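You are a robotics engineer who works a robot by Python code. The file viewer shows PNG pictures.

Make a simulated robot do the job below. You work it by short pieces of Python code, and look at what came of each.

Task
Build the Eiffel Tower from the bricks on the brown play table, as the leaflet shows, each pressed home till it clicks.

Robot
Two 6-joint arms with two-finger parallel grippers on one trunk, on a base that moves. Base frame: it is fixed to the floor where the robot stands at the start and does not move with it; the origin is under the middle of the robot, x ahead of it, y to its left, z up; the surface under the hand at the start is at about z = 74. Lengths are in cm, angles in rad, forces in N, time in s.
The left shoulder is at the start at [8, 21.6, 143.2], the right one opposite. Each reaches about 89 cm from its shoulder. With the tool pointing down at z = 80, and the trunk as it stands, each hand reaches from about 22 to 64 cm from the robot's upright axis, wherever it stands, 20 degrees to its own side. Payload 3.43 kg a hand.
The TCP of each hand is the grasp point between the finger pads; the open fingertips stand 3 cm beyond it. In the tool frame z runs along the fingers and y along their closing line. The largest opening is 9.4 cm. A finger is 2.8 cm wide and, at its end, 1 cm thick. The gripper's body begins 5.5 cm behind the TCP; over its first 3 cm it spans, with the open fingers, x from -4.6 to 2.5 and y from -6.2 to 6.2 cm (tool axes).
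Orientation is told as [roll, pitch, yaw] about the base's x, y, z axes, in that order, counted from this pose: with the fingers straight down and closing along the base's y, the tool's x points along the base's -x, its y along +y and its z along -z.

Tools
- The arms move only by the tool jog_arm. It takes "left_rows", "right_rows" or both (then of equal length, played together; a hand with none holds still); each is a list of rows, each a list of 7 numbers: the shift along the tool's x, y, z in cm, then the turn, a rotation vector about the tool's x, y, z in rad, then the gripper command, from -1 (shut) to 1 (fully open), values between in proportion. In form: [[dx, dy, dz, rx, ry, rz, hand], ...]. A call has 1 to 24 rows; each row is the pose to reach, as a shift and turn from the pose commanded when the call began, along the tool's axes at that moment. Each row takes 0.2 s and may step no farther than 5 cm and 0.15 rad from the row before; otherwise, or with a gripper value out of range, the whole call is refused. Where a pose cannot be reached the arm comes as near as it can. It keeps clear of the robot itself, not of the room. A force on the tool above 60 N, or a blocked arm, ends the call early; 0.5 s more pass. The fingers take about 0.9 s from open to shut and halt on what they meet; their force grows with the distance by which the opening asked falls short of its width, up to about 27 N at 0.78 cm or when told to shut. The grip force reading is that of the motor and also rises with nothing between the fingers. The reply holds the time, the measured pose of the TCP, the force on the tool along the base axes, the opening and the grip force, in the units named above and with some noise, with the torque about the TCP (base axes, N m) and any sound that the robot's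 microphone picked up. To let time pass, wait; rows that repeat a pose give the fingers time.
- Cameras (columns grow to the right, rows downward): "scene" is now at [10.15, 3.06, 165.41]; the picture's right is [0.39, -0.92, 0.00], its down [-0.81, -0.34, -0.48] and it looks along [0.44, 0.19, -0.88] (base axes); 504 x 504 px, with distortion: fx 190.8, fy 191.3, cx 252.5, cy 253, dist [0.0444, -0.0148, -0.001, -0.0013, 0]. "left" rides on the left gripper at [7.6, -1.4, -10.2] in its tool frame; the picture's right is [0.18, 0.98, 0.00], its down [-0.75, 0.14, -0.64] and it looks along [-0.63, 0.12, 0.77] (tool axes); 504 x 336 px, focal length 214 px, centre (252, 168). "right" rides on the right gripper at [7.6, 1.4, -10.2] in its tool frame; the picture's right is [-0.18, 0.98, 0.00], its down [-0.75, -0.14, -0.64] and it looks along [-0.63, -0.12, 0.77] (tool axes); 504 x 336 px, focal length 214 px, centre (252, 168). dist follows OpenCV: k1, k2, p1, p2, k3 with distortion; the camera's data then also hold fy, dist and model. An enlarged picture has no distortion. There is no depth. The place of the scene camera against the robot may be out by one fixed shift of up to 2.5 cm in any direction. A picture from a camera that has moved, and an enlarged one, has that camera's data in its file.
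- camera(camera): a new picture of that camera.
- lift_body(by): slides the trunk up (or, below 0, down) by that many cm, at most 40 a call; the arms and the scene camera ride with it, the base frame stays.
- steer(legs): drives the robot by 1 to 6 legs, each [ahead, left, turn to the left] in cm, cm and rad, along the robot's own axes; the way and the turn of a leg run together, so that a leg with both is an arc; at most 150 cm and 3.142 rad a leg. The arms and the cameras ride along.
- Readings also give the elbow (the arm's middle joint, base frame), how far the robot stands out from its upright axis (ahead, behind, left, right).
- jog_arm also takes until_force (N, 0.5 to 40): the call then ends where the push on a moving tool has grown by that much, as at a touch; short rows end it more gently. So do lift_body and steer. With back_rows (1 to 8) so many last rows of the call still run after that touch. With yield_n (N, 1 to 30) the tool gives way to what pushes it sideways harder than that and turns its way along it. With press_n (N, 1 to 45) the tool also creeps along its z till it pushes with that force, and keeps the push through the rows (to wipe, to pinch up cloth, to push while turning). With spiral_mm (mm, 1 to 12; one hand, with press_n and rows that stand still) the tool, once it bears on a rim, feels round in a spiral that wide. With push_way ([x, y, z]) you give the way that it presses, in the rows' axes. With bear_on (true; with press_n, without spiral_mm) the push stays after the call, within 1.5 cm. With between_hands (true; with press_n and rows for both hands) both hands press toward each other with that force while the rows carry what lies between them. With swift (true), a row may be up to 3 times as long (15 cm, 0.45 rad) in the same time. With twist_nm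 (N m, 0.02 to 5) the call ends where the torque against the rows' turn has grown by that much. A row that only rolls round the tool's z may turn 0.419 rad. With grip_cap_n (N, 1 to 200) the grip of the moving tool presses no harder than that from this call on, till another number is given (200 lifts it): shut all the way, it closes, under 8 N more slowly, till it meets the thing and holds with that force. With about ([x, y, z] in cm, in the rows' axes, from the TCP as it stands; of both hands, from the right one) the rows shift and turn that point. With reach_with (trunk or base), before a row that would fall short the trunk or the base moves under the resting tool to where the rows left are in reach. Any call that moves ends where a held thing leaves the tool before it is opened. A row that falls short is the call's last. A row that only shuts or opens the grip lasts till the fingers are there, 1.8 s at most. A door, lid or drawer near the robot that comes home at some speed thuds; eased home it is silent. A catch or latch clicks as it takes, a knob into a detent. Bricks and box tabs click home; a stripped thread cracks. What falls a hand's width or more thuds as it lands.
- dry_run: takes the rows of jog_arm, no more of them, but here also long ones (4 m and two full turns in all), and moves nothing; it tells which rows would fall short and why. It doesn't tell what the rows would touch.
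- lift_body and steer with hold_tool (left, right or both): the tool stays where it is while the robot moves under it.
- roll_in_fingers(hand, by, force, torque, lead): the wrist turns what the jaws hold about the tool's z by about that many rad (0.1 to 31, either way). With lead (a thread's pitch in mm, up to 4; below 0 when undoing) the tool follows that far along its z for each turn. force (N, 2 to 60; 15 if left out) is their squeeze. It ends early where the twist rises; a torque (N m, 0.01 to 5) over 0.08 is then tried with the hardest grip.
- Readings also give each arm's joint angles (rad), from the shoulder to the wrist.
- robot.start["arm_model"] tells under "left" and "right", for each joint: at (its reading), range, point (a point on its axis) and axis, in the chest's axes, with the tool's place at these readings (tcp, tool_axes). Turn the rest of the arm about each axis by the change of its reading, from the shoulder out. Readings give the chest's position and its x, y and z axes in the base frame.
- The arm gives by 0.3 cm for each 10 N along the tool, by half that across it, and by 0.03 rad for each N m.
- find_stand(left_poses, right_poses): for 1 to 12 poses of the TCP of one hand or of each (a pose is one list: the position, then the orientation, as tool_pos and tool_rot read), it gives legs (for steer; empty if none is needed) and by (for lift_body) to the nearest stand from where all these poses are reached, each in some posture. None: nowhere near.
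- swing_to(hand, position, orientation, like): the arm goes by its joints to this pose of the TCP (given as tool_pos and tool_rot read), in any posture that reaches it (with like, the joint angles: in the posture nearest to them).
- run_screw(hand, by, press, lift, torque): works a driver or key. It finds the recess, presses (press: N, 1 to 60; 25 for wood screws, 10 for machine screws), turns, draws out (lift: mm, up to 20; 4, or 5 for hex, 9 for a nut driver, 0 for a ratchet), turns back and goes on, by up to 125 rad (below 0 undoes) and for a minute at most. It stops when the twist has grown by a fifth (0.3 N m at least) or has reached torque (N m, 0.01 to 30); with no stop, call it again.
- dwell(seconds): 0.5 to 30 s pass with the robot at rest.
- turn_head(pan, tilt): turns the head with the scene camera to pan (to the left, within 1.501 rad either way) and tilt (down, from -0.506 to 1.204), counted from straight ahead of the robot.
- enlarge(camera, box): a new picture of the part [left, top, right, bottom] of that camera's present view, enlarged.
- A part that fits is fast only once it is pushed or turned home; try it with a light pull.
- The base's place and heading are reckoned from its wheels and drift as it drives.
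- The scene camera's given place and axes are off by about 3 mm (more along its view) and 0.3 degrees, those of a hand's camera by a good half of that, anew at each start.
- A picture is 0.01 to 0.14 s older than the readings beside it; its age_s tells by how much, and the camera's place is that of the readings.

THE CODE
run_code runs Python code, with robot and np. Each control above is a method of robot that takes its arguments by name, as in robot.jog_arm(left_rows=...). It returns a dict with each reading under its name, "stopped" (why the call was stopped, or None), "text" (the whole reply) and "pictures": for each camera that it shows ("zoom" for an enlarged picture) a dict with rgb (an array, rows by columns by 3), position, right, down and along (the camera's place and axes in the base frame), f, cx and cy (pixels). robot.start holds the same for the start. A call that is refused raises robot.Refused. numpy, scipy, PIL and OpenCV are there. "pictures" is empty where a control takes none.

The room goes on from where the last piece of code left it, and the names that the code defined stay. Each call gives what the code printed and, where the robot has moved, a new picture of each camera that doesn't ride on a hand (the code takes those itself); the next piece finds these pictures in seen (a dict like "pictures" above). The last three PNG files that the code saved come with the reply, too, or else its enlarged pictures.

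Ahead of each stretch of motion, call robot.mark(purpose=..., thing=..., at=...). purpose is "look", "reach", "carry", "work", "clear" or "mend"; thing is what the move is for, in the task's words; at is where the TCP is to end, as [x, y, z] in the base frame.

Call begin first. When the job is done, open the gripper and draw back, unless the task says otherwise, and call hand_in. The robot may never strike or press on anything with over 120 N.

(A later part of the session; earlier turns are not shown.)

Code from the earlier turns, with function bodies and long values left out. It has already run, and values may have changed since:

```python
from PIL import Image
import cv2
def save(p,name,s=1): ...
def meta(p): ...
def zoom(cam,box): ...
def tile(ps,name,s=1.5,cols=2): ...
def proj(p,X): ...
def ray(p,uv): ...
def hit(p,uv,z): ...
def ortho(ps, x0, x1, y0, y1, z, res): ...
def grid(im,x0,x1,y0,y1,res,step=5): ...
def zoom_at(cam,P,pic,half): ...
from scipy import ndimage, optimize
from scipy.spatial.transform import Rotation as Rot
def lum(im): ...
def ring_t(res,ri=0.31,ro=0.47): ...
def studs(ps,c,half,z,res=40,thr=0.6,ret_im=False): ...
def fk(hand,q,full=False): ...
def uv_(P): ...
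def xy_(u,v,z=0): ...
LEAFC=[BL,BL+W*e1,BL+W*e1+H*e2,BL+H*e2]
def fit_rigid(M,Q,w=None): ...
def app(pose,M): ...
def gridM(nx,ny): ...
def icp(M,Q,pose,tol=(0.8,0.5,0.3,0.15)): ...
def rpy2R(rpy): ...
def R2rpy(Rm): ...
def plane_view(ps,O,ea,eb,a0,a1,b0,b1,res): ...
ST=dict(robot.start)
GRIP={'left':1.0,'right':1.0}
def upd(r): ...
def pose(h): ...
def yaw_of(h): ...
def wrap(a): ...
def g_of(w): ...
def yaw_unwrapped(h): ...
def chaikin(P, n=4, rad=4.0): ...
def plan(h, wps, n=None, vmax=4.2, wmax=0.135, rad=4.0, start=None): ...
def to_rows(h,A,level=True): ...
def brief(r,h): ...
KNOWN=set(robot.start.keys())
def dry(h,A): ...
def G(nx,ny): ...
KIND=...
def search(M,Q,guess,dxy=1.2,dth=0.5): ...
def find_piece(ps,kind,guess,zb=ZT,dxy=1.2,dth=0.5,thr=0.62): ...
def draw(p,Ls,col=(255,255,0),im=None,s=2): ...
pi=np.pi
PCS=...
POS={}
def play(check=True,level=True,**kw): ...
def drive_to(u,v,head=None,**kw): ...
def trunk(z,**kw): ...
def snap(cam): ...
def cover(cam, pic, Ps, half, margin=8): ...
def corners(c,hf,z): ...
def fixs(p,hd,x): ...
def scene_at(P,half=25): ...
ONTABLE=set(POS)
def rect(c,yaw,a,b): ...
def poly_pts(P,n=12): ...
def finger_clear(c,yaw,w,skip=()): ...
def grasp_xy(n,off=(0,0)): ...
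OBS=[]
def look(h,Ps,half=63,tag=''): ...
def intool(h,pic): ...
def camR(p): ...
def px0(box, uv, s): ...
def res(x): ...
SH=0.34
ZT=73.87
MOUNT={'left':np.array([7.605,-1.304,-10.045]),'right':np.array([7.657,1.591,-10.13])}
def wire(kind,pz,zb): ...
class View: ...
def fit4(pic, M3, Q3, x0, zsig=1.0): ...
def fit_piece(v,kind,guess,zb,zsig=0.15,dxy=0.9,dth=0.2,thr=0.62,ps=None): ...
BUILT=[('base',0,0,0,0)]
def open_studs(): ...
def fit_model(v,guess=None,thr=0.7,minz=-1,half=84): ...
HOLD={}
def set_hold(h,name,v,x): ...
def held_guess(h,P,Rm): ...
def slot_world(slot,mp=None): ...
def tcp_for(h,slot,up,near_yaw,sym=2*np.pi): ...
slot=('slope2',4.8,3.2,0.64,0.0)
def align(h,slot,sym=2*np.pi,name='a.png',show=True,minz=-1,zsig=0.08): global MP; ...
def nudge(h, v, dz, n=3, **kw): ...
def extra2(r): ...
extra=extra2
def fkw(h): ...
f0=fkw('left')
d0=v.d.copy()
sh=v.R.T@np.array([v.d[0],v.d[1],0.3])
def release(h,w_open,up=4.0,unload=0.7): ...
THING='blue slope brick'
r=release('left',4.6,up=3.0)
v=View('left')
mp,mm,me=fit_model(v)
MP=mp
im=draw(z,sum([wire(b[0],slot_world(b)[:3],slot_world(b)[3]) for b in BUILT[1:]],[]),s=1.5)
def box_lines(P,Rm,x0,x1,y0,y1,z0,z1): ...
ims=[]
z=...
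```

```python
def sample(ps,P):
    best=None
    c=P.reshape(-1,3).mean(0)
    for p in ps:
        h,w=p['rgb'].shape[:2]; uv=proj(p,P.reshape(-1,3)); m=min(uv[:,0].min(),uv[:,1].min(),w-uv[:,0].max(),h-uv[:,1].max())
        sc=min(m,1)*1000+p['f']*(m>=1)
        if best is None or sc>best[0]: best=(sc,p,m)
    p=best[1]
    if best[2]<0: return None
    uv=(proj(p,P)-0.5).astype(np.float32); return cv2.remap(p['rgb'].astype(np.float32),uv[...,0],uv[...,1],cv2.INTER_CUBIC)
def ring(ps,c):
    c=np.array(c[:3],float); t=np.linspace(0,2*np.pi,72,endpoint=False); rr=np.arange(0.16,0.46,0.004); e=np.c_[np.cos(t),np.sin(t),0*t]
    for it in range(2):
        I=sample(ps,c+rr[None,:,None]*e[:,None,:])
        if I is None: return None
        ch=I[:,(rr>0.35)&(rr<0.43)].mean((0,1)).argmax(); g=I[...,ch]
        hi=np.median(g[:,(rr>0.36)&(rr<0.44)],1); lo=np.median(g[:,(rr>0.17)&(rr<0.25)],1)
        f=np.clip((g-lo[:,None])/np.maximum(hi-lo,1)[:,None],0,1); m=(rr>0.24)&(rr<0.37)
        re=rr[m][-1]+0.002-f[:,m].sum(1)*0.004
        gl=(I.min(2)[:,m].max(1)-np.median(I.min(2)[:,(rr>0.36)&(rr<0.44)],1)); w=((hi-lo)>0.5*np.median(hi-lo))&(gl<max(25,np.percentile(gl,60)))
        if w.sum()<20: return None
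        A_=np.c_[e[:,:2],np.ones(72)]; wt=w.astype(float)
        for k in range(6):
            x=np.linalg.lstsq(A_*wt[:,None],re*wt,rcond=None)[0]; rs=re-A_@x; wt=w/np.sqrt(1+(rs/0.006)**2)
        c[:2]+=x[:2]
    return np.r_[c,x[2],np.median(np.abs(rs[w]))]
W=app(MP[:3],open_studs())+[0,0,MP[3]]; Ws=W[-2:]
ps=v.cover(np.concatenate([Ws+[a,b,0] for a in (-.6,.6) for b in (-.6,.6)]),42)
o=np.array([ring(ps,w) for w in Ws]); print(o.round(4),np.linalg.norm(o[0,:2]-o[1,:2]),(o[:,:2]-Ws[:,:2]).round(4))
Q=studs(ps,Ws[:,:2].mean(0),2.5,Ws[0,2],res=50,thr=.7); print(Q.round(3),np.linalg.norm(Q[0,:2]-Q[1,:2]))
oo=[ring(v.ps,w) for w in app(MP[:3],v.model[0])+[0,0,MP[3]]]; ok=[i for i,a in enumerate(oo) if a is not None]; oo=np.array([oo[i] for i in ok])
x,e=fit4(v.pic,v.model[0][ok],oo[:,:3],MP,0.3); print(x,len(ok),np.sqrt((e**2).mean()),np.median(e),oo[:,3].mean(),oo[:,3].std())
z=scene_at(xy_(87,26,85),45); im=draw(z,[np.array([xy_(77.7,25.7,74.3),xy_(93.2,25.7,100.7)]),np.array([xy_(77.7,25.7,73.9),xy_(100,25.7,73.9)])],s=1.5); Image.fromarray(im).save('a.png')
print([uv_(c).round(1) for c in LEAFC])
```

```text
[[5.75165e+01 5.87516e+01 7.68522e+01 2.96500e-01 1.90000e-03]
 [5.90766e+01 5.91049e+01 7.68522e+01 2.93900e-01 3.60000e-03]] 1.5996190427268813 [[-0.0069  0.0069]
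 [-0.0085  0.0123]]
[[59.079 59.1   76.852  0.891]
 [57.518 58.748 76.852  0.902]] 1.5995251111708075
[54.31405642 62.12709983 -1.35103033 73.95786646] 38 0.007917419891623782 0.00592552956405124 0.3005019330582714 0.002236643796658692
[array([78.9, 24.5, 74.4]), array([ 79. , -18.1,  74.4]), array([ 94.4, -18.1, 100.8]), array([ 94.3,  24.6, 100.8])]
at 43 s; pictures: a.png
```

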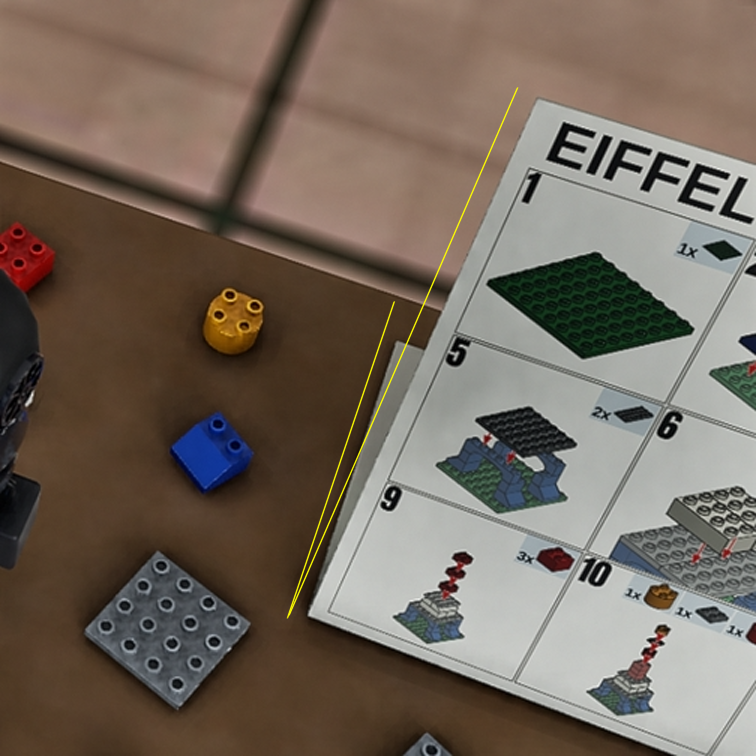

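```python
def fit_piece(v,kind,guess,zb,zsig=0.15,dxy=0.9,dth=0.2,thr=0.62,ps=None):
    K=KIND[kind]; guess=np.array(guess,float); M3=np.c_[K['st'],np.full(len(K['st']),K['h']+SH)]
    if ps is None:
        mg=0.7+dxy*0.5; C=app(guess,np.concatenate([M3+[a,b,0] for a in (-mg,mg) for b in (-mg,mg)]))+[0,0,zb]; ps=v.cover(C,42 if len(M3)<=2 else 63)
        if len(ps)>1: ps=ps+v.cover(C,100)
    x=np.r_[guess,zb]; half=np.linalg.norm(K['st'],axis=1).max()+dxy+1
    Q=studs(ps[::-1],x[:2],half,x[3]+K['h']+SH,thr=thr,res=50); g=search(K['st'],Q,x[:3],dxy,dth)
    if g is None: raise RuntimeError('piece not found')
    D=np.linalg.norm(app(g,K['st'])[:,None]-Q[None,:,:2],axis=2); m=D.min(1)<0.2; j=D.argmin(1)
    if m.sum()<2: raise RuntimeError('too few studs %d'%m.sum())
    Qs=Q[j[m],:3].copy(); good=np.ones(len(Qs),bool)
    for i,q in enumerate(Qs):
        o=ring(ps,q)
        if o is not None and abs(o[3]-0.3)<0.03 and np.linalg.norm(o[:2]-q[:2])<0.05: Qs[i]=o[:3]
        else: good[i]=False
    Ms=M3[m]
    if good.sum()>=max(2,0.5*len(Qs)): Ms,Qs=Ms[good],Qs[good]
    x,e=fit4(v.pic,Ms,Qs,np.r_[g,zb],zsig); v.zfree=fit4(v.pic,Ms,Qs,x,5)[0][3]; v.piece=(Ms,Qs)
    return x,len(Ms),float(np.sqrt((e**2).mean()))
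WID={'slope2':3.2,'b12':3.2,'arch':1.6,'p36':4.8,'b24':6.4,'slope4':6.4,'p44':6.4,'b22':3.2,'r22':3.2,'p22':3.2}
PICK={}
def plan_reach(h,name,yaw,off=(0,0),w=None,tip=0.7,via=(),zup=None,hover=0.0,n=None,vmax=4.0):
    k=PCS[name][0]; w=WID[k]+2.0 if w is None else w; c=grasp_xy(name,off); zg=ZT+3+tip; g=g_of(w)
    print(h,name,'near fingers:',finger_clear(c,yaw,w,(name,)))
    zup=zg+4 if zup is None else zup
    PICK[h]=dict(name=name,kind=k,off=off,dyaw=yaw-POS[name][2],tip=tip,at=[round(float(c[0]),2),round(float(c[1]),2),round(zg,2)])
    return plan(h,list(via)+[[c[0],c[1],zup,yaw,g],[c[0],c[1],zg+hover,yaw,g]],rad=2.5,n=n,vmax=vmax)
def pre_grasp(h,name='a.png'):
    K=PICK[h]; v=View(h); x,m,e=fit_piece(v,K['kind'],POS[K['name']],ZT,zsig=0.05); POS[K['name']]=x[:3]
    c=grasp_xy(K['name'],K['off']); d=np.array([c[0],c[1],x[3]+3+K['tip']])-v.P; dy=wrap(x[2]+K['dyaw']-v.rpy[2])
    v.sh=v.R.T@d; v.rv=Rot.from_matrix(v.R.T@rpy2R([0,0,v.rpy[2]+dy])).as_rotvec(); v.x=x; K['v']=v
    print(h,K['name'],x.round(3),m,round(e,3),'zfree',round(v.zfree,3),'tool shift',v.sh.round(2),'turn',v.rv.round(3))
    c=proj(v.pic,[x[0],x[1],x[3]+1]); hf=105 if KIND[K['kind']]['n'][0]*KIND[K['kind']]['n'][1]<=4 else 140; cx=np.clip(c[0],hf,504-hf); cy=np.clip(c[1],hf/1.5,336-hf/1.5)
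    z=v.zoom([cx-hf,cy-hf/1.5,cx+hf,cy+hf/1.5]); v.im=draw(z,wire(K['kind'],x[:3],x[3]),s=1); return v
def close(hs,**kw):
    rows={}
    need=any(abs(PICK[h]['v'].sh[2])>0.15 or np.abs(PICK[h]['v'].sh[:2]).max()>0.25 or np.abs(PICK[h]['v'].rv).max()>0.03 for h in hs)
    for h in hs:
        v=PICK[h]['v']; a=[float(t) for t in np.r_[v.sh,v.rv]] if need else [0.]*6
        n=int(np.ceil(max(np.linalg.norm(PICK[k]['v'].sh) for k in hs)/1.2))
        rows[h+'_rows']=([[t*(i+1)/n for t in a]+[GRIP[h]] for i in range(n)] if need else [])+[a+[-1]]; PICK[h]['moved']=need
    r=upd(robot.jog_arm(**rows,**kw)); ims=[]
    for h in hs:
        GRIP[h]=-1; brief(r,h); K=PICK[h]; v0=K['v']; v=View(h)
        x,m,e=fit_piece(v,K['kind'],v0.x[:3],ZT if K['moved'] else v0.x[3]+v.P[2]-v0.P[2],zsig=0.05); print('   fit',x.round(3),m,round(e,3),'zfree',round(v.zfree,3))
        set_hold(h,K['name'],v,x); ONTABLE.discard(K['name'])
        c=proj(v.pic,[x[0],x[1],x[3]+1]); hf=105 if KIND[K['kind']]['n'][0]*KIND[K['kind']]['n'][1]<=4 else 140; cx=np.clip(c[0],hf,504-hf); cy=np.clip(c[1],hf/1.5,336-hf/1.5)
        z=v.zoom([cx-hf,cy-hf/1.5,cx+hf,cy+hf/1.5]); ims.append(draw(z,wire(K['kind'],x[:3],x[3]),s=1))
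    extra(r); tile(ims,'g.png',1,len(ims)); return r
POS['sA']=np.array([56.42,18.9,-3.098])
P,_=pose('left')
Al=plan_reach('left','sC',POS['sC'][2]-pi,(-0.2,0),w=4.9,via=[[P[0]+1.5,P[1]-0.3,82.6,yaw_unwrapped('left')+0.05,GRIP['left']]],zup=82.5)
Ar=plan_reach('right','sA',POS['sA'][2]+pi,(-0.2,0),n=len(Al))
robot.mark(purpose='reach',thing='blue slope bricks',at=PICK['left']['at'])
r=play(left=Al,right=Ar)
tile([pre_grasp('left').im,pre_grasp('right').im],'a.png',1)
```

```text
left sC near fingers: []
right sA near fingers: [('b3', 1.52)]
left pos [75.93, 50.85, 77.54] rot [-0.003, -0.001, -0.38] F [-0.1, 0.0, -1.1] open 4.86 gf 0.2 q [-0.35, 0.56, 0.0, 0.87, 0.0, -1.43, -0.26] chest 135.0 t 46.2 stopped None
right pos [56.51, 19.0, 77.51] rot [0.0, 0.002, 0.044] F [-0.3, 1.3, -0.2] open 5.17 gf 0.1 q [0.08, -0.32, 0.0, 1.97, 0.0, -1.64, 0.11] chest 135.0 t 46.2 stopped None
left sC [75.79  51.132  2.759 73.89 ] 2 0.003 zfree 73.93 tool shift [ 0.    0.18 -0.05] turn [-0.001  0.001  0.003]
right sA [56.492 19.075 -3.092 73.786] 2 0.012 zfree 73.604 tool shift [-0.14  0.09  0.05] turn [ 0.001 -0.002 -0.004]
at 46 s; pictures: scene, a.png
```

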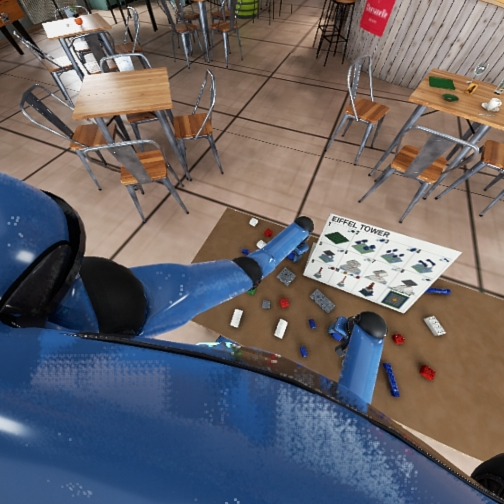

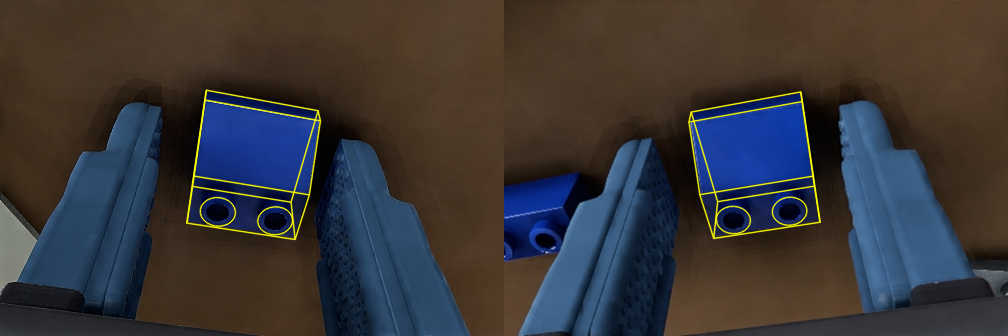

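```python
r=close(['left','right'])
def plan_carry(h,slot,near_yaw,sym=2*np.pi,zc=None,up=1.3,via=(),n=None,vmax=4.0):
    T=tcp_for(h,slot,up,near_yaw,sym); P,_=pose(h); zc=max(T[2]+2.2,P[2]+4.2) if zc is None else zc
    HOLD[h]['at']=T[:3].round(2).tolist(); print('to',T.round(2),'via z',round(zc,1))
    return plan(h,[[P[0],P[1],min(zc,P[2]+5),yaw_unwrapped(h),-1]]+list(via)+[[T[0],T[1],zc,T[3],-1],[*T,-1]],rad=2.5,vmax=vmax,n=n)
slot=('slope2',-4.8,3.2,0.64,pi)
Al=plan_carry('left',slot,-1.3); P,_=pose('right'); Ar=plan('right',[[P[0],P[1],82.5,yaw_unwrapped('right'),-1]],n=len(Al))
robot.mark(purpose='carry',thing='blue slope brick',at=HOLD['left']['at'])
r=play(left=Al,right=Ar)
v=align('left',slot,zsig=0.04)
```

```text
left pos [75.96, 50.86, 77.59] rot [-0.003, -0.001, -0.38] F [-0.6, 0.2, -0.1] open 3.05 gf 27.2 q [-0.35, 0.56, 0.0, 0.87, 0.0, -1.43, -0.26] chest 135.0 t 47.4 stopped None
   fit [75.788 50.942  2.763 73.876] 2 0.007 zfree 73.766
hold left sC [0.233 0.008 3.7  ] -3.14
right pos [56.53, 19.0, 77.53] rot [0.0, 0.002, 0.044] F [0.4, 0.2, 1.2] open 3.05 gf 26.6 q [0.08, -0.32, 0.0, 1.96, 0.0, -1.65, 0.11] chest 135.0 t 47.4 stopped None
   fit [56.605 18.968 -3.083 73.704] 2 0.014 zfree 73.487
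hold right sA [-0.044 -0.032  3.847] -3.129
   >> left_mean force: [-0.31, 0.29, 0.61]
   >> right_mean force: [0.05, 0.13, 0.4]
to [56.43 67.28 79.59 -1.35] via z 81.8
left pos [56.21, 67.4, 79.5] rot [-0.001, 0.002, -1.353] F [-0.5, 0.3, 0.7] open 3.05 gf 27.1 q [0.06, -0.03, 0.0, 1.75, -0.0, -1.73, -1.65] chest 135.0 t 50.1 stopped None
right pos [56.72, 18.81, 82.49] rot [0.0, 0.002, 0.044] F [0.0, 0.3, 0.2] open 3.05 gf 26.6 q [0.08, -0.32, 0.0, 2.11, 0.0, -1.8, 0.11] chest 135.0 t 50.1 stopped None
held [ 0.198 -0.004  3.708] -3.134 2 0.002 | model [54.289 62.204 -1.351 73.928] 32 0.008 | tilt [0.    0.002]
to go dx,dy,dyaw,dz [ 0.148 -0.034 -0.007 -1.229]
at 50 s; pictures: scene, g.png, a.png
```

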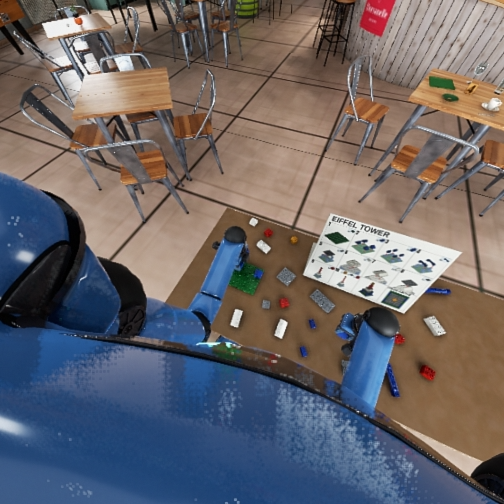

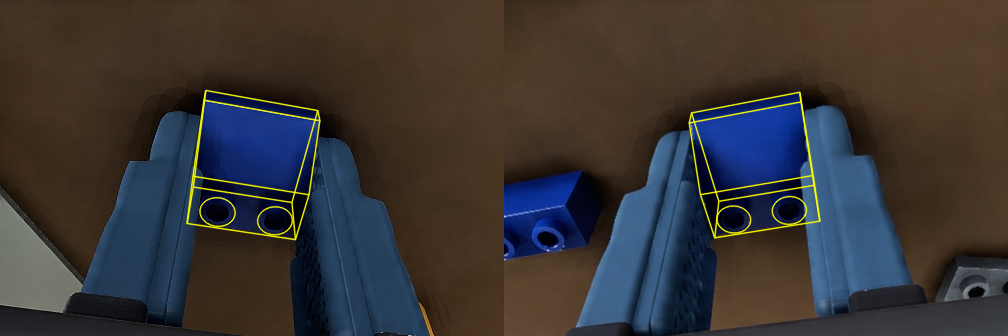

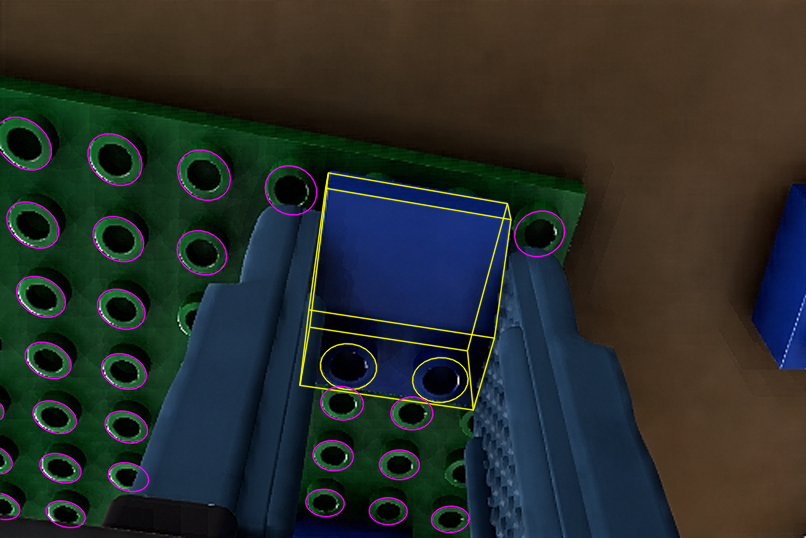

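```python
H=HOLD['right']; ray_=H['p']+[0,0,-2.26]-MOUNT['right']; H['p']=H['p']+ray_/ray_[2]*(3.68-H['p'][2]); print(H['p'])
NLOG=[]; RLOG=[]
def upd(r):
    for k,v in r.items():
        if k!='pictures': ST[k]=v
    if 'left_tool_pos' in r: RLOG.append({k:r[k] for k in r if k not in('pictures','text')})
    return r
def err_of(h,v):
    K=KIND[HOLD[h]['kind']]; rad=np.hypot(K['n'][0]-1,K['n'][1]-1)*0.8
    return np.hypot(*v.d[:2])+abs(v.d[2])*rad*0.7
QUIET=[False]
_brief=brief
def brief(r,h):
    if not QUIET[0]: _brief(r,h)
def settle(h,slot,v,sym=2*np.pi,tol=0.055,tries=4,gap=0.6,**kw):
    QUIET[0]=True
    try:
        for i in range(tries):
            dz=v.d[3]+gap; dz=dz if (i==0 or abs(dz)>0.1) else 0.0
            d0=v.d.copy(); q0=list(ST[h+'_joint angles']); r=nudge(h,v,dz,n=3 if abs(dz)>0.4 else 1)
            v=align(h,slot,sym,show=False,zsig=0.015,**kw); NLOG.append((h,np.r_[d0[:3],dz],d0-v.d,q0,list(ST[h+'_joint angles'])))
            print('   move error',(d0-v.d-np.r_[d0[:3],dz]).round(3),'Fz',r[h+'_force'][2])
            if err_of(h,v)<tol and v.d[3]>-0.85: break
    finally: QUIET[0]=False
    return v
def press(h,slot,v,sym=2*np.pi,F=20,n=6,**kw):
    robot.mark(purpose='work',thing=THING,at=(v.P+[0,0,v.d[3]]).round(2).tolist())
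    r=upd(robot.jog_arm(**{h+'_rows':[[0,0,0,0,0,0,GRIP[h]]]*n},press_n=F)); brief(r,h); extra(r)
    v=align(h,slot,sym,zsig=0.015,**kw); v.click='click' in r['text']; return v
v=settle('left',slot,v)
if err_of('left',v)<0.08: v=press('left',slot,v)
```

```text
[ 0.06615606 -0.00867008  3.68      ]
held [ 2.020e-01 -2.000e-03  3.704e+00] -3.136 2 0.006 | model [54.309 62.181 -1.351 73.96 ] 28 0.008 | tilt [0.    0.001]
to go dx,dy,dyaw,dz [-0.029  0.064 -0.006 -0.743]
   move error [ 0.029 -0.064  0.006  0.143] Fz 0.7
held [ 2.040e-01 -3.000e-03  3.703e+00] -3.136 2 0.005 | model [54.319 62.169 -1.352 73.872] 26 0.008 | tilt [0.002 0.   ]
to go dx,dy,dyaw,dz [ 0.007 -0.03   0.002 -0.574]
   move error [-0.007  0.03  -0.002 -0.026] Fz -0.1
left pos [56.35, 67.48, 78.62] rot [0.002, -0.002, -1.358] F [-3.9, 0.0, 19.9] open 3.05 gf 27.6 q [0.07, -0.02, 0.0, 1.71, 0.0, -1.7, -1.66] chest 135.1 t 53.0 stopped None
   >> left_mean force: [-2.48, 0.37, 16.02]
   >> right_mean force: [-0.23, 0.13, 0.07]
held [ 2.040e-01 -3.000e-03  3.704e+00] -3.137 2 0.007 | model [54.236 62.257 -1.351 73.936] 26 0.008 | tilt [ 0.002 -0.003]
to go dx,dy,dyaw,dz [-0.006 -0.032  0.004 -0.297]
at 53 s; pictures: scene, a.png
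```

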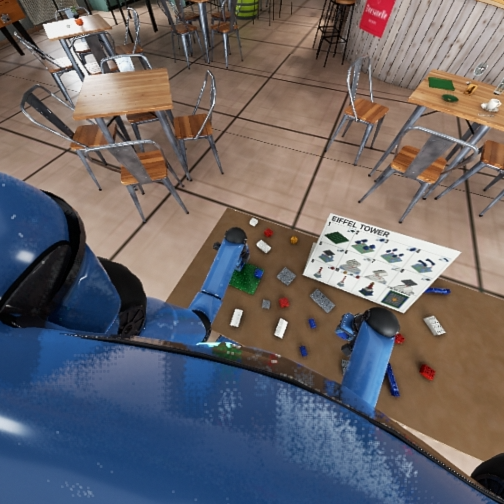

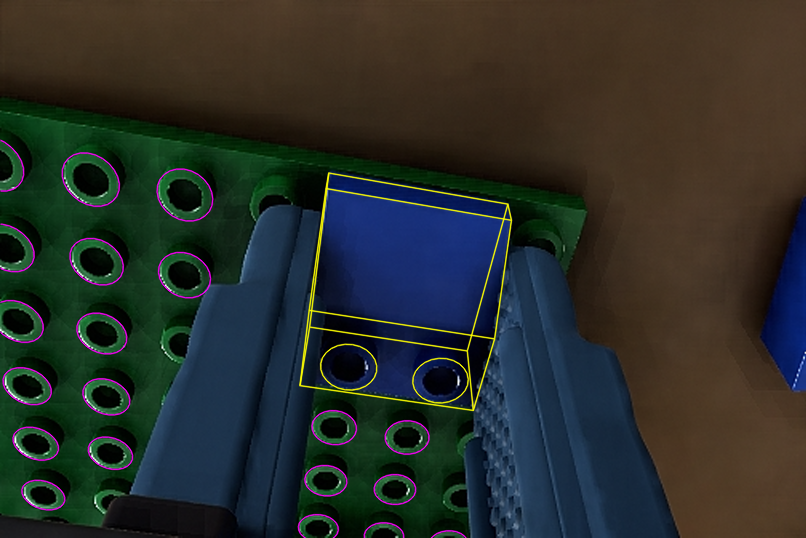

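```python
def cross_edges(kind,gap=0.01):
    K=KIND[kind]; a,b=K['n'][0]*.8-gap,K['n'][1]*.8-gap; h=K['h']
    prof=[(-a,0),(a,0),(a,0.64),(0,h),(-a,h)] if K.get('slope') else [(-a,0),(a,0),(a,h),(-a,h)]
    return prof,a,b
def edge_profile(ps,pz,zb,x,z,ys,wid=0.15):
    # colour across the edge (x,z) that runs along the piece's y; offsets along the piece's x at that height
    o=np.arange(-wid,wid,0.004); P=np.stack(np.broadcast_arrays(x+o[None,:],np.array(ys)[:,None],z+zb),-1)
    I=sample(ps,app(pz,P)); return o,I
v=View('left'); g,zb=held_guess('left',v.P,v.R); x,m,e=fit_piece(v,'slope2',g,zb,zsig=0.001,dxy=0.5,dth=0.1); print(x,v.zfree-x[3])
c=proj(v.pic,[x[0],x[1],x[3]+1]); z=v.zoom([c[0]-54,c[1]-36,c[0]+54,c[1]+36])
prof,a,b=cross_edges('slope2')
import matplotlib; matplotlib.use('Agg'); import matplotlib.pyplot as plt
fig,ax=plt.subplots(1,4,figsize=(13,3))
for k,(xx,zz) in enumerate(prof[1:]):
    o,I=edge_profile([z],x[:3],x[3],xx,zz,np.linspace(-1,1,60)); ax[k].plot(o,I.mean(0)); ax[k].set_title(str((xx,zz))); ax[k].grid()
plt.savefig('b.png',dpi=80); plt.close()
Image.fromarray(cv2.resize((255*(z['rgb']/255.)**0.6).astype(np.uint8),None,fx=2,fy=2,interpolation=cv2.INTER_CUBIC)).save('a.png')
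for r in RLOG:
    print([ (np.array(r[h+'_tool_pos'])-(Rot.from_euler('z',r['robot x, y, heading'][2]).apply(fk(h,r[h+'_joint angles'])[0])+[20.2,34.4,135.02])).round(2).tolist() for h in ('left','right')],r['chest position'],r['trunk travel left (down, up)'])
```

```text
[56.31524597 67.67488914 -4.49626535 74.87878067] -0.09651936181610665
Traceback (most recent call last):
  File "code38", line 13, in <module>
    import matplotlib; matplotlib.use('Agg'); import matplotlib.pyplot as plt
    ^^^^^^^^^^^^^^^^^
ModuleNotFoundError: No module named 'matplotlib'
at 53 s; pictures: 408_zoom.png, 409_zoom.png
```

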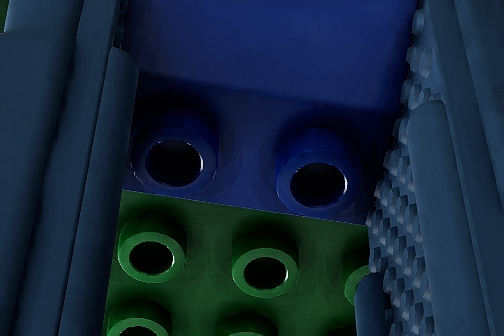

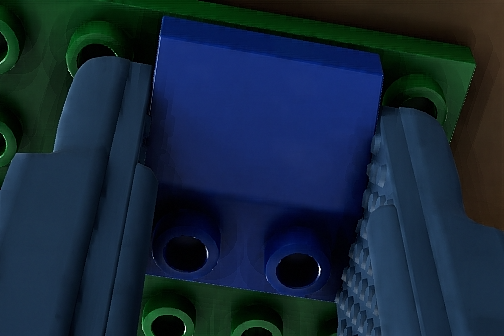

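```python
def edge_off(o,I):
    pr=I.mean(0); gr=np.linalg.norm(np.gradient(ndimage.gaussian_filter1d(pr,2,axis=0),axis=0),axis=1); k=gr[4:-4].argmax()+4
    w=np.clip(gr-0.5*gr[k],0,None)*(np.abs(np.arange(len(o))-k)<8); return (o*w).sum()/w.sum(),gr[k]
for k,(xx,zz) in enumerate(prof[1:]):
    o,I=edge_profile([z],x[:3],x[3],xx,zz,np.linspace(-1,1,60)); print((xx,zz),np.round(edge_off(o,I),3), I.mean(0)[::6,2].round().tolist())
for r in RLOG:
    print([ (np.array(r[h+'_tool_pos'])-(Rot.from_euler('z',r['robot x, y, heading'][2]).apply(fk(h,r[h+'_joint angles'])[0])+[20.2,34.4,135.02])).round(2).tolist() for h in ('left','right')],r['chest position'],r['trunk travel left (down, up)'])
Image.fromarray(draw(z,wire('slope2',x[:3],x[3]),im=cv2.resize((255*(z['rgb']/255.)**0.6).astype(np.uint8),None,fx=2,fy=2,interpolation=cv2.INTER_CUBIC))).save('a.png')
```

```text
(1.59, 0) [0.034 9.979] [85.0, 85.0, 85.0, 85.0, 85.0, 84.0, 84.0, 79.0, 23.0, 5.0, 0.0, 16.0, 12.0]
(1.59, 0.64) [-3.000e-03  4.532e+00] [121.0, 122.0, 122.0, 122.0, 122.0, 122.0, 117.0, 104.0, 93.0, 89.0, 86.0, 85.0, 85.0]
(0, 1.92) [0.073 1.5  ] [40.0, 42.0, 44.0, 47.0, 49.0, 51.0, 52.0, 57.0, 63.0, 70.0, 77.0, 82.0, 86.0]
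(-1.59, 1.92) [0.069 8.015] [13.0, 14.0, 15.0, 16.0, 18.0, 20.0, 22.0, 21.0, 24.0, 44.0, 81.0, 86.0, 87.0]
[[0.01, -0.02, 0.02], [0.15, -0.03, 0.05]] [20.16, 34.36, 135.03] [-68.2, 15.8]
[[0.09, -0.0, -0.13], [0.16, -0.02, 0.05]] [20.17, 34.37, 135.03] [-68.2, 15.8]
[[-0.19, 0.06, 0.11], [0.02, -0.09, 0.11]] [20.04, 34.21, 135.08] [-68.2, 15.8]
at 53 s; pictures: a.png
```

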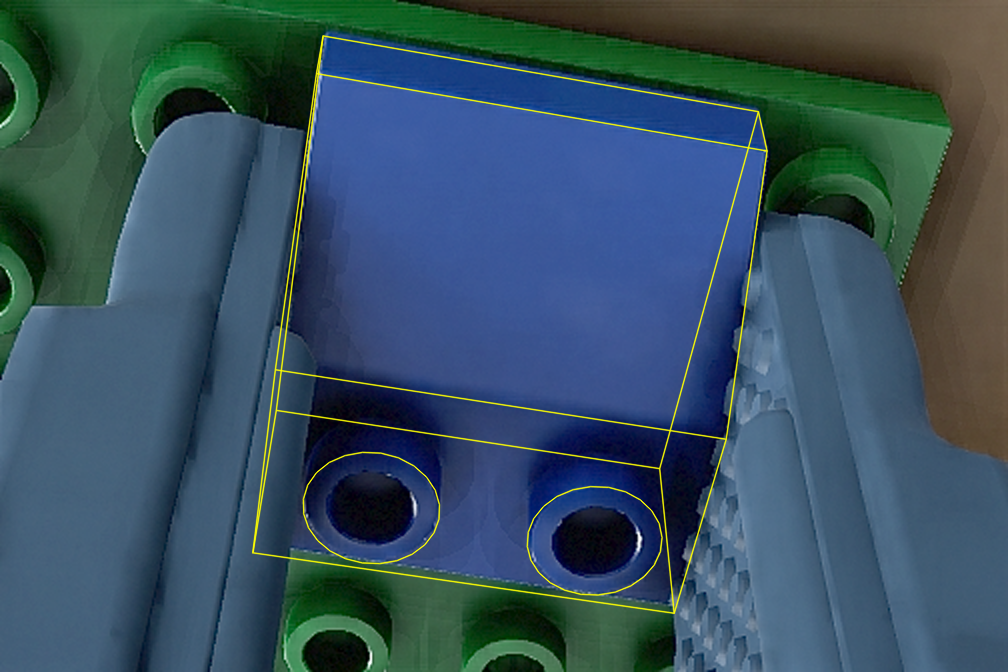

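```python
v=align('left',slot,zsig=0.015,show=False)
v=press('left',slot,v,F=30,n=5)
```

```text
held [ 2.050e-01 -3.000e-03  3.704e+00] -3.137 2 0.006 | model [54.236 62.26  -1.351 73.943] 26 0.008 | tilt [ 0.002 -0.003]
to go dx,dy,dyaw,dz [-0.005 -0.03   0.004 -0.294]
left pos [56.36, 67.47, 78.59] rot [0.003, 0.001, -1.361] F [-6.2, 0.7, 29.9] open 3.05 gf 26.7 q [0.07, -0.02, 0.0, 1.71, 0.0, -1.69, -1.66] chest 134.9 t 54.2 stopped None
   >> left_mean force: [-4.95, 0.64, 28.25]
   >> right_mean force: [0.27, 0.29, -0.11]
held [0.199 0.004 3.701] -3.137 2 0.001 | model [54.279 62.183 -1.352 73.976] 26 0.006 | tilt [0.004 0.001]
to go dx,dy,dyaw,dz [-0.019 -0.032  0.004 -0.268]
at 54 s; pictures: scene, a.png
```

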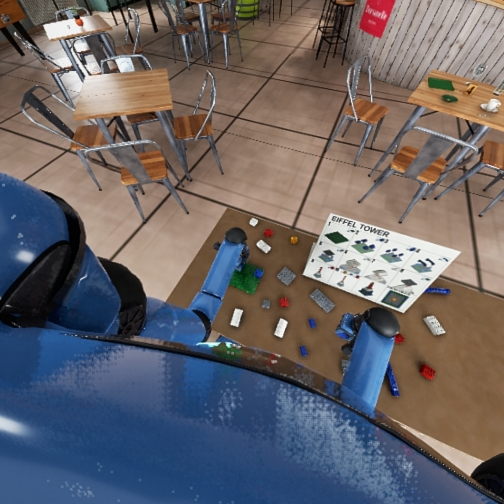

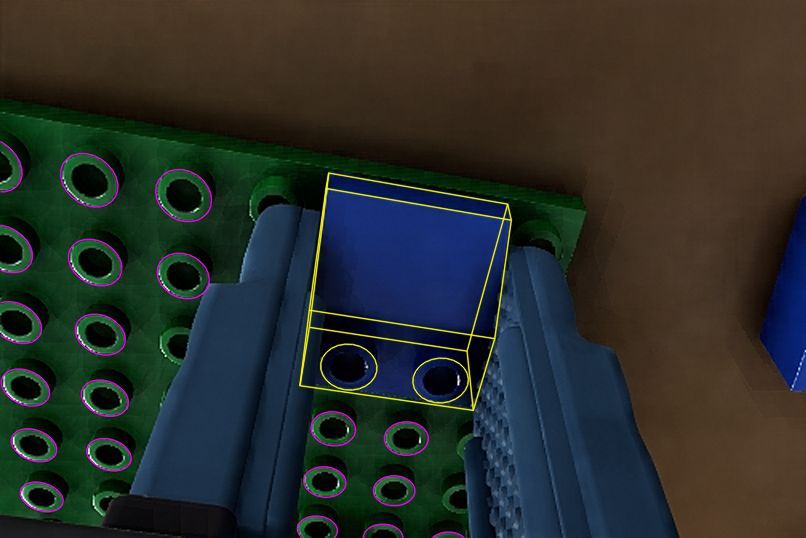

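```python
KEEP={'sC rest':(v,z)}
def set_depth(h,zd):
    H=HOLD[h]; ray_=H['p']+[0,0,-KIND[H['kind']]['h']-SH]-MOUNT[h]; H['p']=H['p']+ray_/ray_[2]*(zd-H['p'][2])
HOLD['left']['p']=np.array([0.204,-0.003,3.704]); set_depth('left',3.59); print(HOLD['left']['p'])
v=align('left',slot,zsig=0.005,show=False)
robot.mark(purpose='mend',thing=THING,at=(v.P+[0,0,0.2]).round(2).tolist())
sh=v.R.T@np.array([v.d[0],v.d[1],1.5])
r=upd(robot.jog_arm(left_rows=[[0,0,-0.8,0,0,0,-1],[0,0,-1.5,0,0,0,-1],[float(sh[0]),float(sh[1]),float(sh[2]),0,0,0,-1]])); brief(r,'left'); extra(r)
v=align('left',slot,zsig=0.005)
```

```text
[ 0.27743668 -0.01590922  3.59      ]
held [ 0.28  -0.014  3.59 ] -3.138 2 0.006 | model [54.278 62.185 -1.353 73.977] 26 0.007 | tilt [0.004 0.001]
to go dx,dy,dyaw,dz [ 0.017 -0.109  0.004 -0.377]
left pos [56.39, 67.44, 78.83] rot [0.0, 0.002, -1.36] F [0.2, 0.1, 0.6] open 3.05 gf 27.3 q [0.06, -0.02, 0.0, 1.72, -0.0, -1.7, -1.66] chest 134.9 t 55.2 stopped None
held [ 0.276 -0.007  3.59 ] -3.132 2 0.008 | model [54.265 62.229 -1.354 73.903] 27 0.006 | tilt [0.001 0.001]
to go dx,dy,dyaw,dz [-0.023 -0.076 -0.003 -0.659]
at 55 s; pictures: scene, a.png
```

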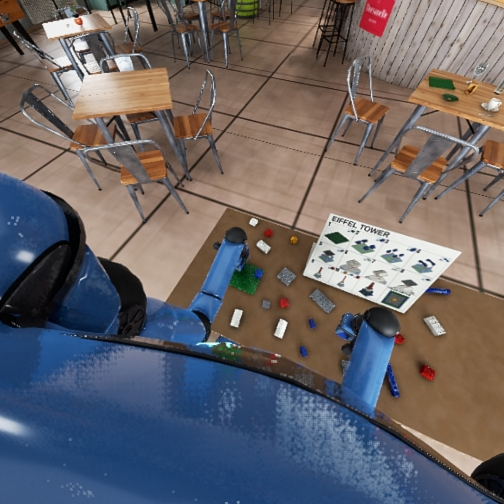

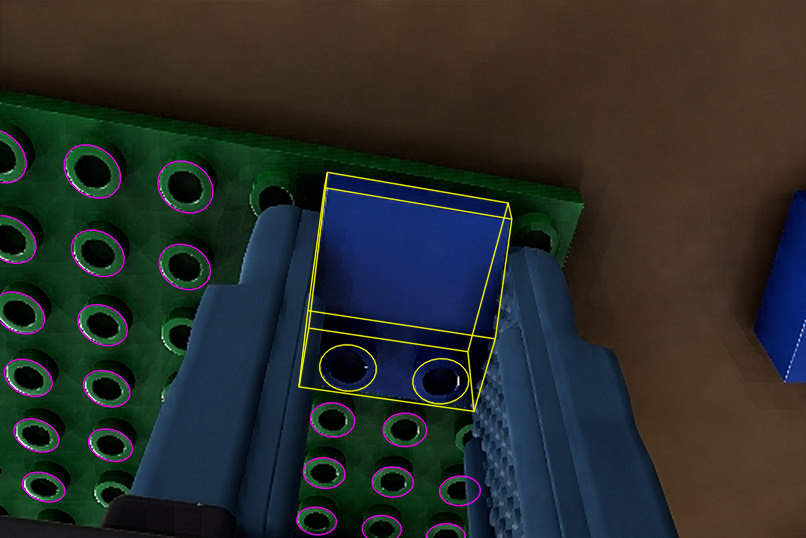

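```python
v=settle('left',slot,v,tol=0.05)
if err_of('left',v)<0.07: v=press('left',slot,v)
```

```text
held [ 0.278 -0.004  3.594] -3.137 2 0.007 | model [54.305 62.204 -1.353 73.872] 26 0.007 | tilt [0.001 0.001]
to go dx,dy,dyaw,dz [-0.025  0.033  0.002 -0.539]
   move error [ 0.025 -0.033 -0.002 -0.061] Fz 0.3
left pos [56.48, 67.3, 78.14] rot [0.003, 0.005, -1.359] F [-4.5, 0.2, 20.9] open 3.05 gf 26.8 q [0.06, -0.02, 0.0, 1.7, -0.0, -1.68, -1.65] chest 135.0 t 57.1 stopped None
   >> left_mean force: [-2.42, 0.14, 13.2]
   >> right_mean force: [0.01, 0.02, -0.17]
   >> heard: click
held [ 0.26  -0.01   3.595] -3.134 2 0.01 | model [54.354 62.142 -1.356 73.851] 26 0.007 | tilt [0.004 0.006]
to go dx,dy,dyaw,dz [-0.005  0.009 -0.004  0.02 ]
at 57 s; pictures: scene, a.png
```

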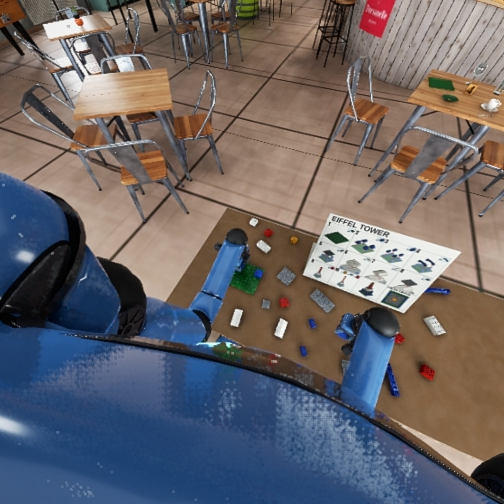

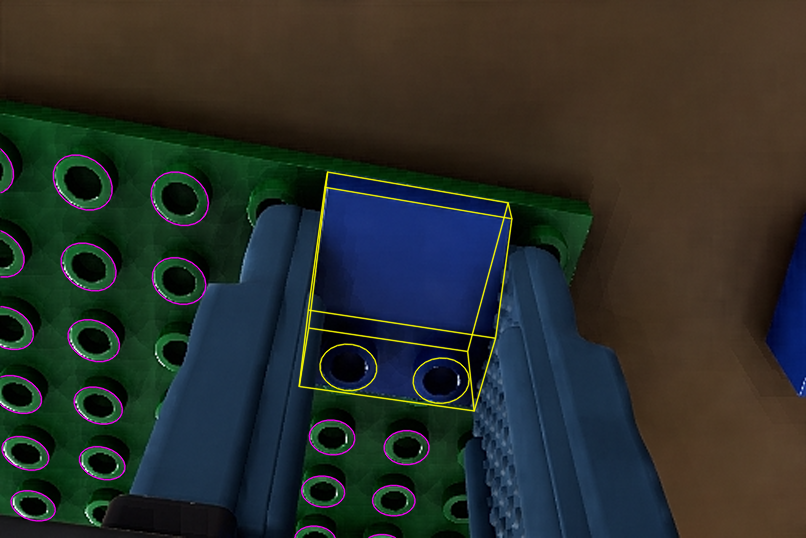

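```python
print('sD',fk('left',OBS[1]['q'])[0][2]-3.93,'sC',fk('left',PICK['left']['v'].q)[0][2]-3.575)
for vv in [v,KEEP['sC rest'][0]]:
    mp,_,_=fit_model(vv); print(vv.q,fk('left',vv.q)[0][2]-(vv.P[2]-mp[3]))
for h,c,mv,q0,q1 in NLOG: print(h,c.round(3),mv.round(3),(Rot.from_euler('z',.231).apply(fk(h,q1)[0]-fk(h,q0)[0])).round(3),np.round(np.array(q1)-q0,3))
v=View('left'); mp,_,_=fit_model(v); w=slot_world(slot,mp)
c=proj(v.pic,[w[0],w[1],w[3]+1]); z=v.zoom([c[0]-54,c[1]-36,c[0]+54,c[1]+36])
for k,(xx,zz) in enumerate(prof[1:]):
    o,I=edge_profile([z],w[:3],w[3],xx,zz,np.linspace(-1,1,60)); print((xx,zz),np.round(edge_off(o,I),3))
Ws=app(w[:3],np.c_[KIND['slope2']['st'],[2.26,2.26]])+[0,0,w[3]]
for s_ in Ws: print(app(np.array([0,0,-w[2]]),(ring([z],s_)[:2]-s_[:2])[None]).round(3))
# the plate's own edges
o,I=edge_profile(v.ps,np.r_[mp[:2],mp[2]+pi],mp[3],6.4,0.64,np.linspace(-0.5,3,60)); print('plate top edge',edge_off(o,I),I.mean(0)[::4,1].round().tolist())
o,I=edge_profile(v.ps,np.r_[mp[:2],mp[2]+pi],mp[3],6.4,0.0,np.linspace(-0.5,3,60)); print('plate foot edge',edge_off(o,I),I.mean(0)[::4,1].round().tolist())
Image.fromarray(draw(z,wire('slope2',w[:3],w[3]),im=cv2.resize((255*(z['rgb']/255.)**0.6).astype(np.uint8),None,fx=2,fy=2,interpolation=cv2.INTER_CUBIC))).save('a.png')
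```

```text
sD -61.05893803346103 sC -61.04175877577739
[0.058, -0.017, 0.0, 1.698, -0.005, -1.679, -1.651] -61.169192153128336
[0.066, -0.017, 0.0, 1.71, 0.0, -1.691, -1.66] -60.752338690191245
left [ 0.148 -0.034 -0.007 -0.629] [ 0.177 -0.099 -0.001 -0.486] [ 0.27  -0.064 -0.497] [-0.004  0.005  0.    -0.021  0.     0.018  0.005]
left [-0.029  0.064 -0.006 -0.143] [-0.036  0.094 -0.008 -0.169] [-0.126  0.035 -0.166] [ 0.002 -0.002  0.    -0.003  0.     0.003 -0.012]
left [-0.023 -0.076 -0.003 -0.059] [ 0.001 -0.109 -0.004 -0.12 ] [ 0.08  -0.122 -0.032] [-0.004  0.     0.    -0.001  0.     0.003  0.003]
(1.59, 0) [0.011 6.613]
(1.59, 0.64) [-0.028  4.742]
(0, 1.92) [0.061 1.581]
(-1.59, 1.92) [0.08 9.79]
[[0.008 0.013]]
[[ 0.006 -0.006]]
Traceback (most recent call last):
  File "code43", line 13, in <module>
    o,I=edge_profile(v.ps,np.r_[mp[:2],mp[2]+pi],mp[3],6.4,0.64,np.linspace(-0.5,3,60)); print('plate top edge',edge_off(o,I),I.mean(0)[::4,1].round().tolist())
                                                                                                                ~~~~~~~~^^^^^
  File "code39", line 3, in edge_off
    pr=I.mean(0); gr=np.linalg.norm(np.gradient(ndimage.gaussian_filter1d(pr,2,axis=0),axis=0),axis=1); k=gr[4:-4].argmax()+4
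       ^^^^^^
AttributeError: 'NoneType' object has no attribute 'mean'
at 57 s; pictures: 467_zoom.png, 468_zoom.png, 469_zoom.png
```

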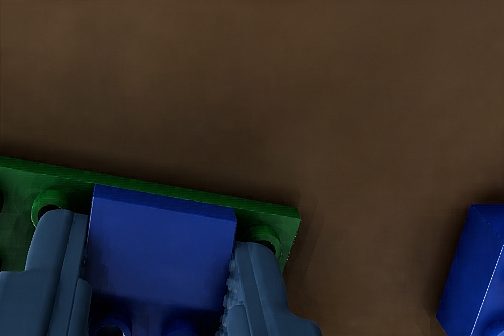

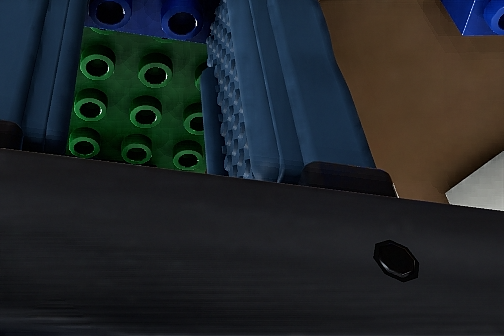

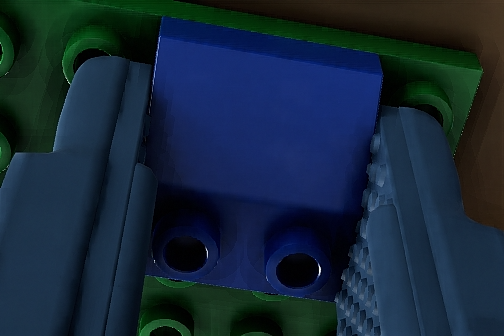

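```python
BUILT.append(slot)
SH=0.405; ZT=73.845; MP[3]=ZT; HOLD['right']['p'][2]+=0.065; HOLD['right']['fkz']=fk('right',PICK['right']['v'].q)[0][2]+ST['trunk travel left (down, up)'][0]*-1; HOLD['right']['zread']=77.52-ZT
def fkz(h,q=None): return fk(h,ST[h+'_joint angles'] if q is None else q)[0][2]-ST['trunk travel left (down, up)'][0]
TFK={'left':[-61.124+68.2,-61.107+68.2],'right':[]}
def edge_depth(v,kind,x,ps):
    K=KIND[kind]
    if K.get('round'): return None
    k=int(np.round(wrap(x[2]-v.rpy[2])/(pi/2))); a=K['n'][k%2]*.8-0.033; b=K['n'][1-k%2]*.8
    pz=np.array([x[0],x[1],x[2]-k*pi/2]); far=(a,K['h'])
    if K.get('slope') and k%4==0: far=(a,0.55)
    ys=np.linspace(-1,1,60)*min(b-0.6,1.5); pts=[]
    for xx,zz in ((-a,0),far):
        o,I=edge_profile(ps,pz,x[3],xx,zz,ys,0.13)
        if I is None: return None
        e,gq=edge_off(o,I); pts.append((xx+e,zz,gq))
    cam=app(np.array([0,0,-pz[2]]),(v.pic['position'][:2]-pz[:2])[None])[0][0]; hz=v.pic['position'][2]-x[3]
    s0=(pts[0][0]-cam)/(hz-pts[0][1]); s1=(pts[1][0]-cam)/(hz-pts[1][1])
    dd=(2*a-(pts[1][0]-pts[0][0]))/(s1-s0)
    return dd,min(pts[0][2],pts[1][2])
def set_hold(h,name,v,x):
    HOLD[h]=dict(name=name,kind=PCS[name][0],p=v.R.T@(np.array([x[0],x[1],x[3]])-v.P),dyaw=wrap(x[2]-v.rpy[2]),fkz=fkz(h),zread=v.P[2]-ZT)
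    if TFK[h]: set_depth(h,0.7*(HOLD[h]['fkz']-np.mean(TFK[h][-6:]))+0.3*HOLD[h]['zread'])
    print('hold',h,name,HOLD[h]['p'].round(3),round(HOLD[h]['dyaw'],3))
def align(h,slot,sym=2*np.pi,name='a.png',show=True,minz=-1,zsig=0.003,fuse=False):
    global MP
    v=View(h); H=HOLD[h]; kind=H['kind']; mp,mm,me=fit_model(v,minz=minz); w=slot_world(slot,mp)
    g,zb=held_guess(h,v.P,v.R); x,m,e=fit_piece(v,kind,g,zb,zsig=0.003,dxy=0.5,dth=0.1)
    dep=v.P[2]-x[3]; free=np.linalg.norm(ST[h+'_force'])<2.5
    if free: TFK[h].append(fkz(h)-(v.P[2]-mp[3]))
    C=app(x[:3],np.array([[a*KIND[kind]['n'][0]*.85,b*KIND[kind]['n'][1]*.85,zz] for a in (-1,1) for b in (-1,1) for zz in (0,KIND[kind]['h'])]))+[0,0,x[3]]
    uv=proj(v.pic,C); c=(uv.min(0)+uv.max(0))/2; hf=max(54,(np.ptp(uv[:,1])/2+6)*1.5); cx=np.clip(c[0],hf,504-hf); cy=np.clip(c[1],hf/1.5,336-hf/1.5)
    ed=edge_depth(v,kind,x,[v.zoom([cx-hf,cy-hf/1.5,cx+hf,cy+hf/1.5])]); Ms=v.piece[0][:,:2]
    est=[(H['fkz']-np.mean(TFK[h][-6:]),0.04),(H['zread'],0.07),(v.P[2]-v.zfree,0.02+0.2/np.sqrt(((Ms-Ms.mean(0))**2).sum()))]
    if ed is not None and ed[1]>1.5: est.append((dep+ed[0],0.045))
    est=np.array(est); wt=1/est[:,1]**2; fz=(est[:,0]*wt).sum()/wt.sum(); wt=wt/(1+((est[:,0]-fz)/est[:,1]/2)**2); fz=(est[:,0]*wt).sum()/wt.sum()
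    if fuse and not H.get('fixed'):
        x,e=fit4(v.pic,*v.piece,np.r_[x[:3],v.P[2]-fz],0.003); e=float(np.sqrt((e**2).mean()))
    hp=v.R.T@(np.array([x[0],x[1],x[3]])-v.P)
    if fuse: H['p']=hp; H['dyaw']=wrap(x[2]-v.rpy[2])
    d=w-x; d[2]=(d[2]+sym/2)%sym-sym/2
    print('held',hp.round(3).tolist(),round(wrap(x[2]-v.rpy[2]),3),m,round(e,3),'depths',est[:,0].round(2).tolist(),'| model',mp.round(2).tolist(),mm,round(me,3),'| tilt',v.rpy[:2].round(3),'| TO GO',d.round(3).tolist())
    MP=mp; v.x=x; v.d=d; v.w=w
    if show:
        c=proj(v.pic,[x[0],x[1],x[3]]); hf=max(105,np.ptp(uv[:,0])/2+15,np.ptp(uv[:,1])*.75+20); hf=min(hf,252); cx=np.clip(c[0],hf,504-hf); cy=np.clip(c[1],hf/1.5,336-hf/1.5)
        z=v.zoom([cx-hf,cy-hf/1.5,cx+hf,cy+hf/1.5]); z['rgb']=(255*(z['rgb']/255.)**0.75).astype(np.uint8); im=draw(z,wire(kind,x[:3],x[3]),s=1.3)
        t=np.linspace(0,2*np.pi,25); Mw=app(mp[:3],v.model[0])+[0,0,mp[3]]
        im=draw(z,[q+np.c_[.48*np.cos(t),.48*np.sin(t),0*t] for q in Mw],(255,0,255),im,s=1.3); Image.fromarray(im).save(name)
    return v
def settle(h,slot,v,sym=2*np.pi,tol=0.05,tries=4,gap=0.65,**kw):
    QUIET[0]=True
    try:
        for i in range(tries):
            dz=v.d[3]+gap; dz=dz if abs(dz)>0.1 else 0.0
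            d0=v.d.copy(); q0=list(ST[h+'_joint angles']); r=nudge(h,v,dz,n=3 if abs(dz)>0.4 else 1)
            v=align(h,slot,sym,show=False,fuse=True,**kw); NLOG.append((h,np.r_[d0[:3],dz],d0-v.d,q0,list(ST[h+'_joint angles'])))
            if err_of(h,v)<tol+0.008*i and v.d[3]>-0.95: break
    finally: QUIET[0]=False
    return v
def press(h,slot,v,sym=2*np.pi,F=20,n=6,**kw):
    robot.mark(purpose='work',thing=THING,at=(v.P+[0,0,v.d[3]]).round(2).tolist())
    r=upd(robot.jog_arm(**{h+'_rows':[[0,0,0,0,0,0,GRIP[h]]]*n},press_n=F)); brief(r,h); extra(r)
    v=align(h,slot,sym,**kw); v.click='click' in r['text']; return v
def extra(r):
    for l in r['text'].split('\n'):
        k=l.split(':')[0]
        if k not in KNOWN and 'joints allow' not in l and 'mean force' not in l: print('   >>',l)
extra2=extra
def _brief(r,h): print('%s %s rot %s F %s open %s gf %s t %s %s'%(h,r[h+'_tool_pos'],r[h+'_tool_rot'],r[h+'_force'],r[h+'_opening'],r[h+'_gripper_force'],r['clock'],r['stopped'] or ''))
HOLD['left']['fkz']=fkz('left',PICK['left']['v'].q); HOLD['left']['zread']=77.565-ZT; HOLD['left']['p'][2]+=0.065
v=align('left',slot,show=False)
r=release('left',4.8,up=0,unload=0.85)
P,_=pose('left'); THING='blue 1x2 brick'
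Al=plan_reach('left','b4',POS['b4'][2],w=5.0,via=[[P[0],P[1],82,yaw_unwrapped('left'),GRIP['left']]],zup=82)
robot.mark(purpose='reach',thing=THING,at=PICK['left']['at'])
r=play(left=Al); tile([pre_grasp('left').im],'a.png',1,1)
```

```text
held [0.263, -0.011, 3.655] -3.134 2 0.011 depths [3.65, 3.72, 3.81, 3.64] | model [54.35, 62.15, -1.36, 73.79] 29 0.008 | tilt [0.004 0.006] | TO GO [-0.006, 0.006, -0.005, 0.014]
left [56.52, 67.24, 78.2] rot [0.003, 0.005, -1.361] F [0.1, 0.0, -0.2] open 4.87 gf 0.0 t 58.3 
left b4 near fingers: []
left [64.14, 70.32, 77.58] rot [-0.002, 0.003, 0.407] F [-0.2, -0.5, 0.0] open 4.94 gf 0.0 t 62.1 
left b4 [64.229 70.431  0.411 73.805] 2 0.006 zfree 73.723 tool shift [-0.09 -0.01  0.09] turn [-0.002 -0.002 -0.004]
at 62 s; pictures: scene, a.png
```

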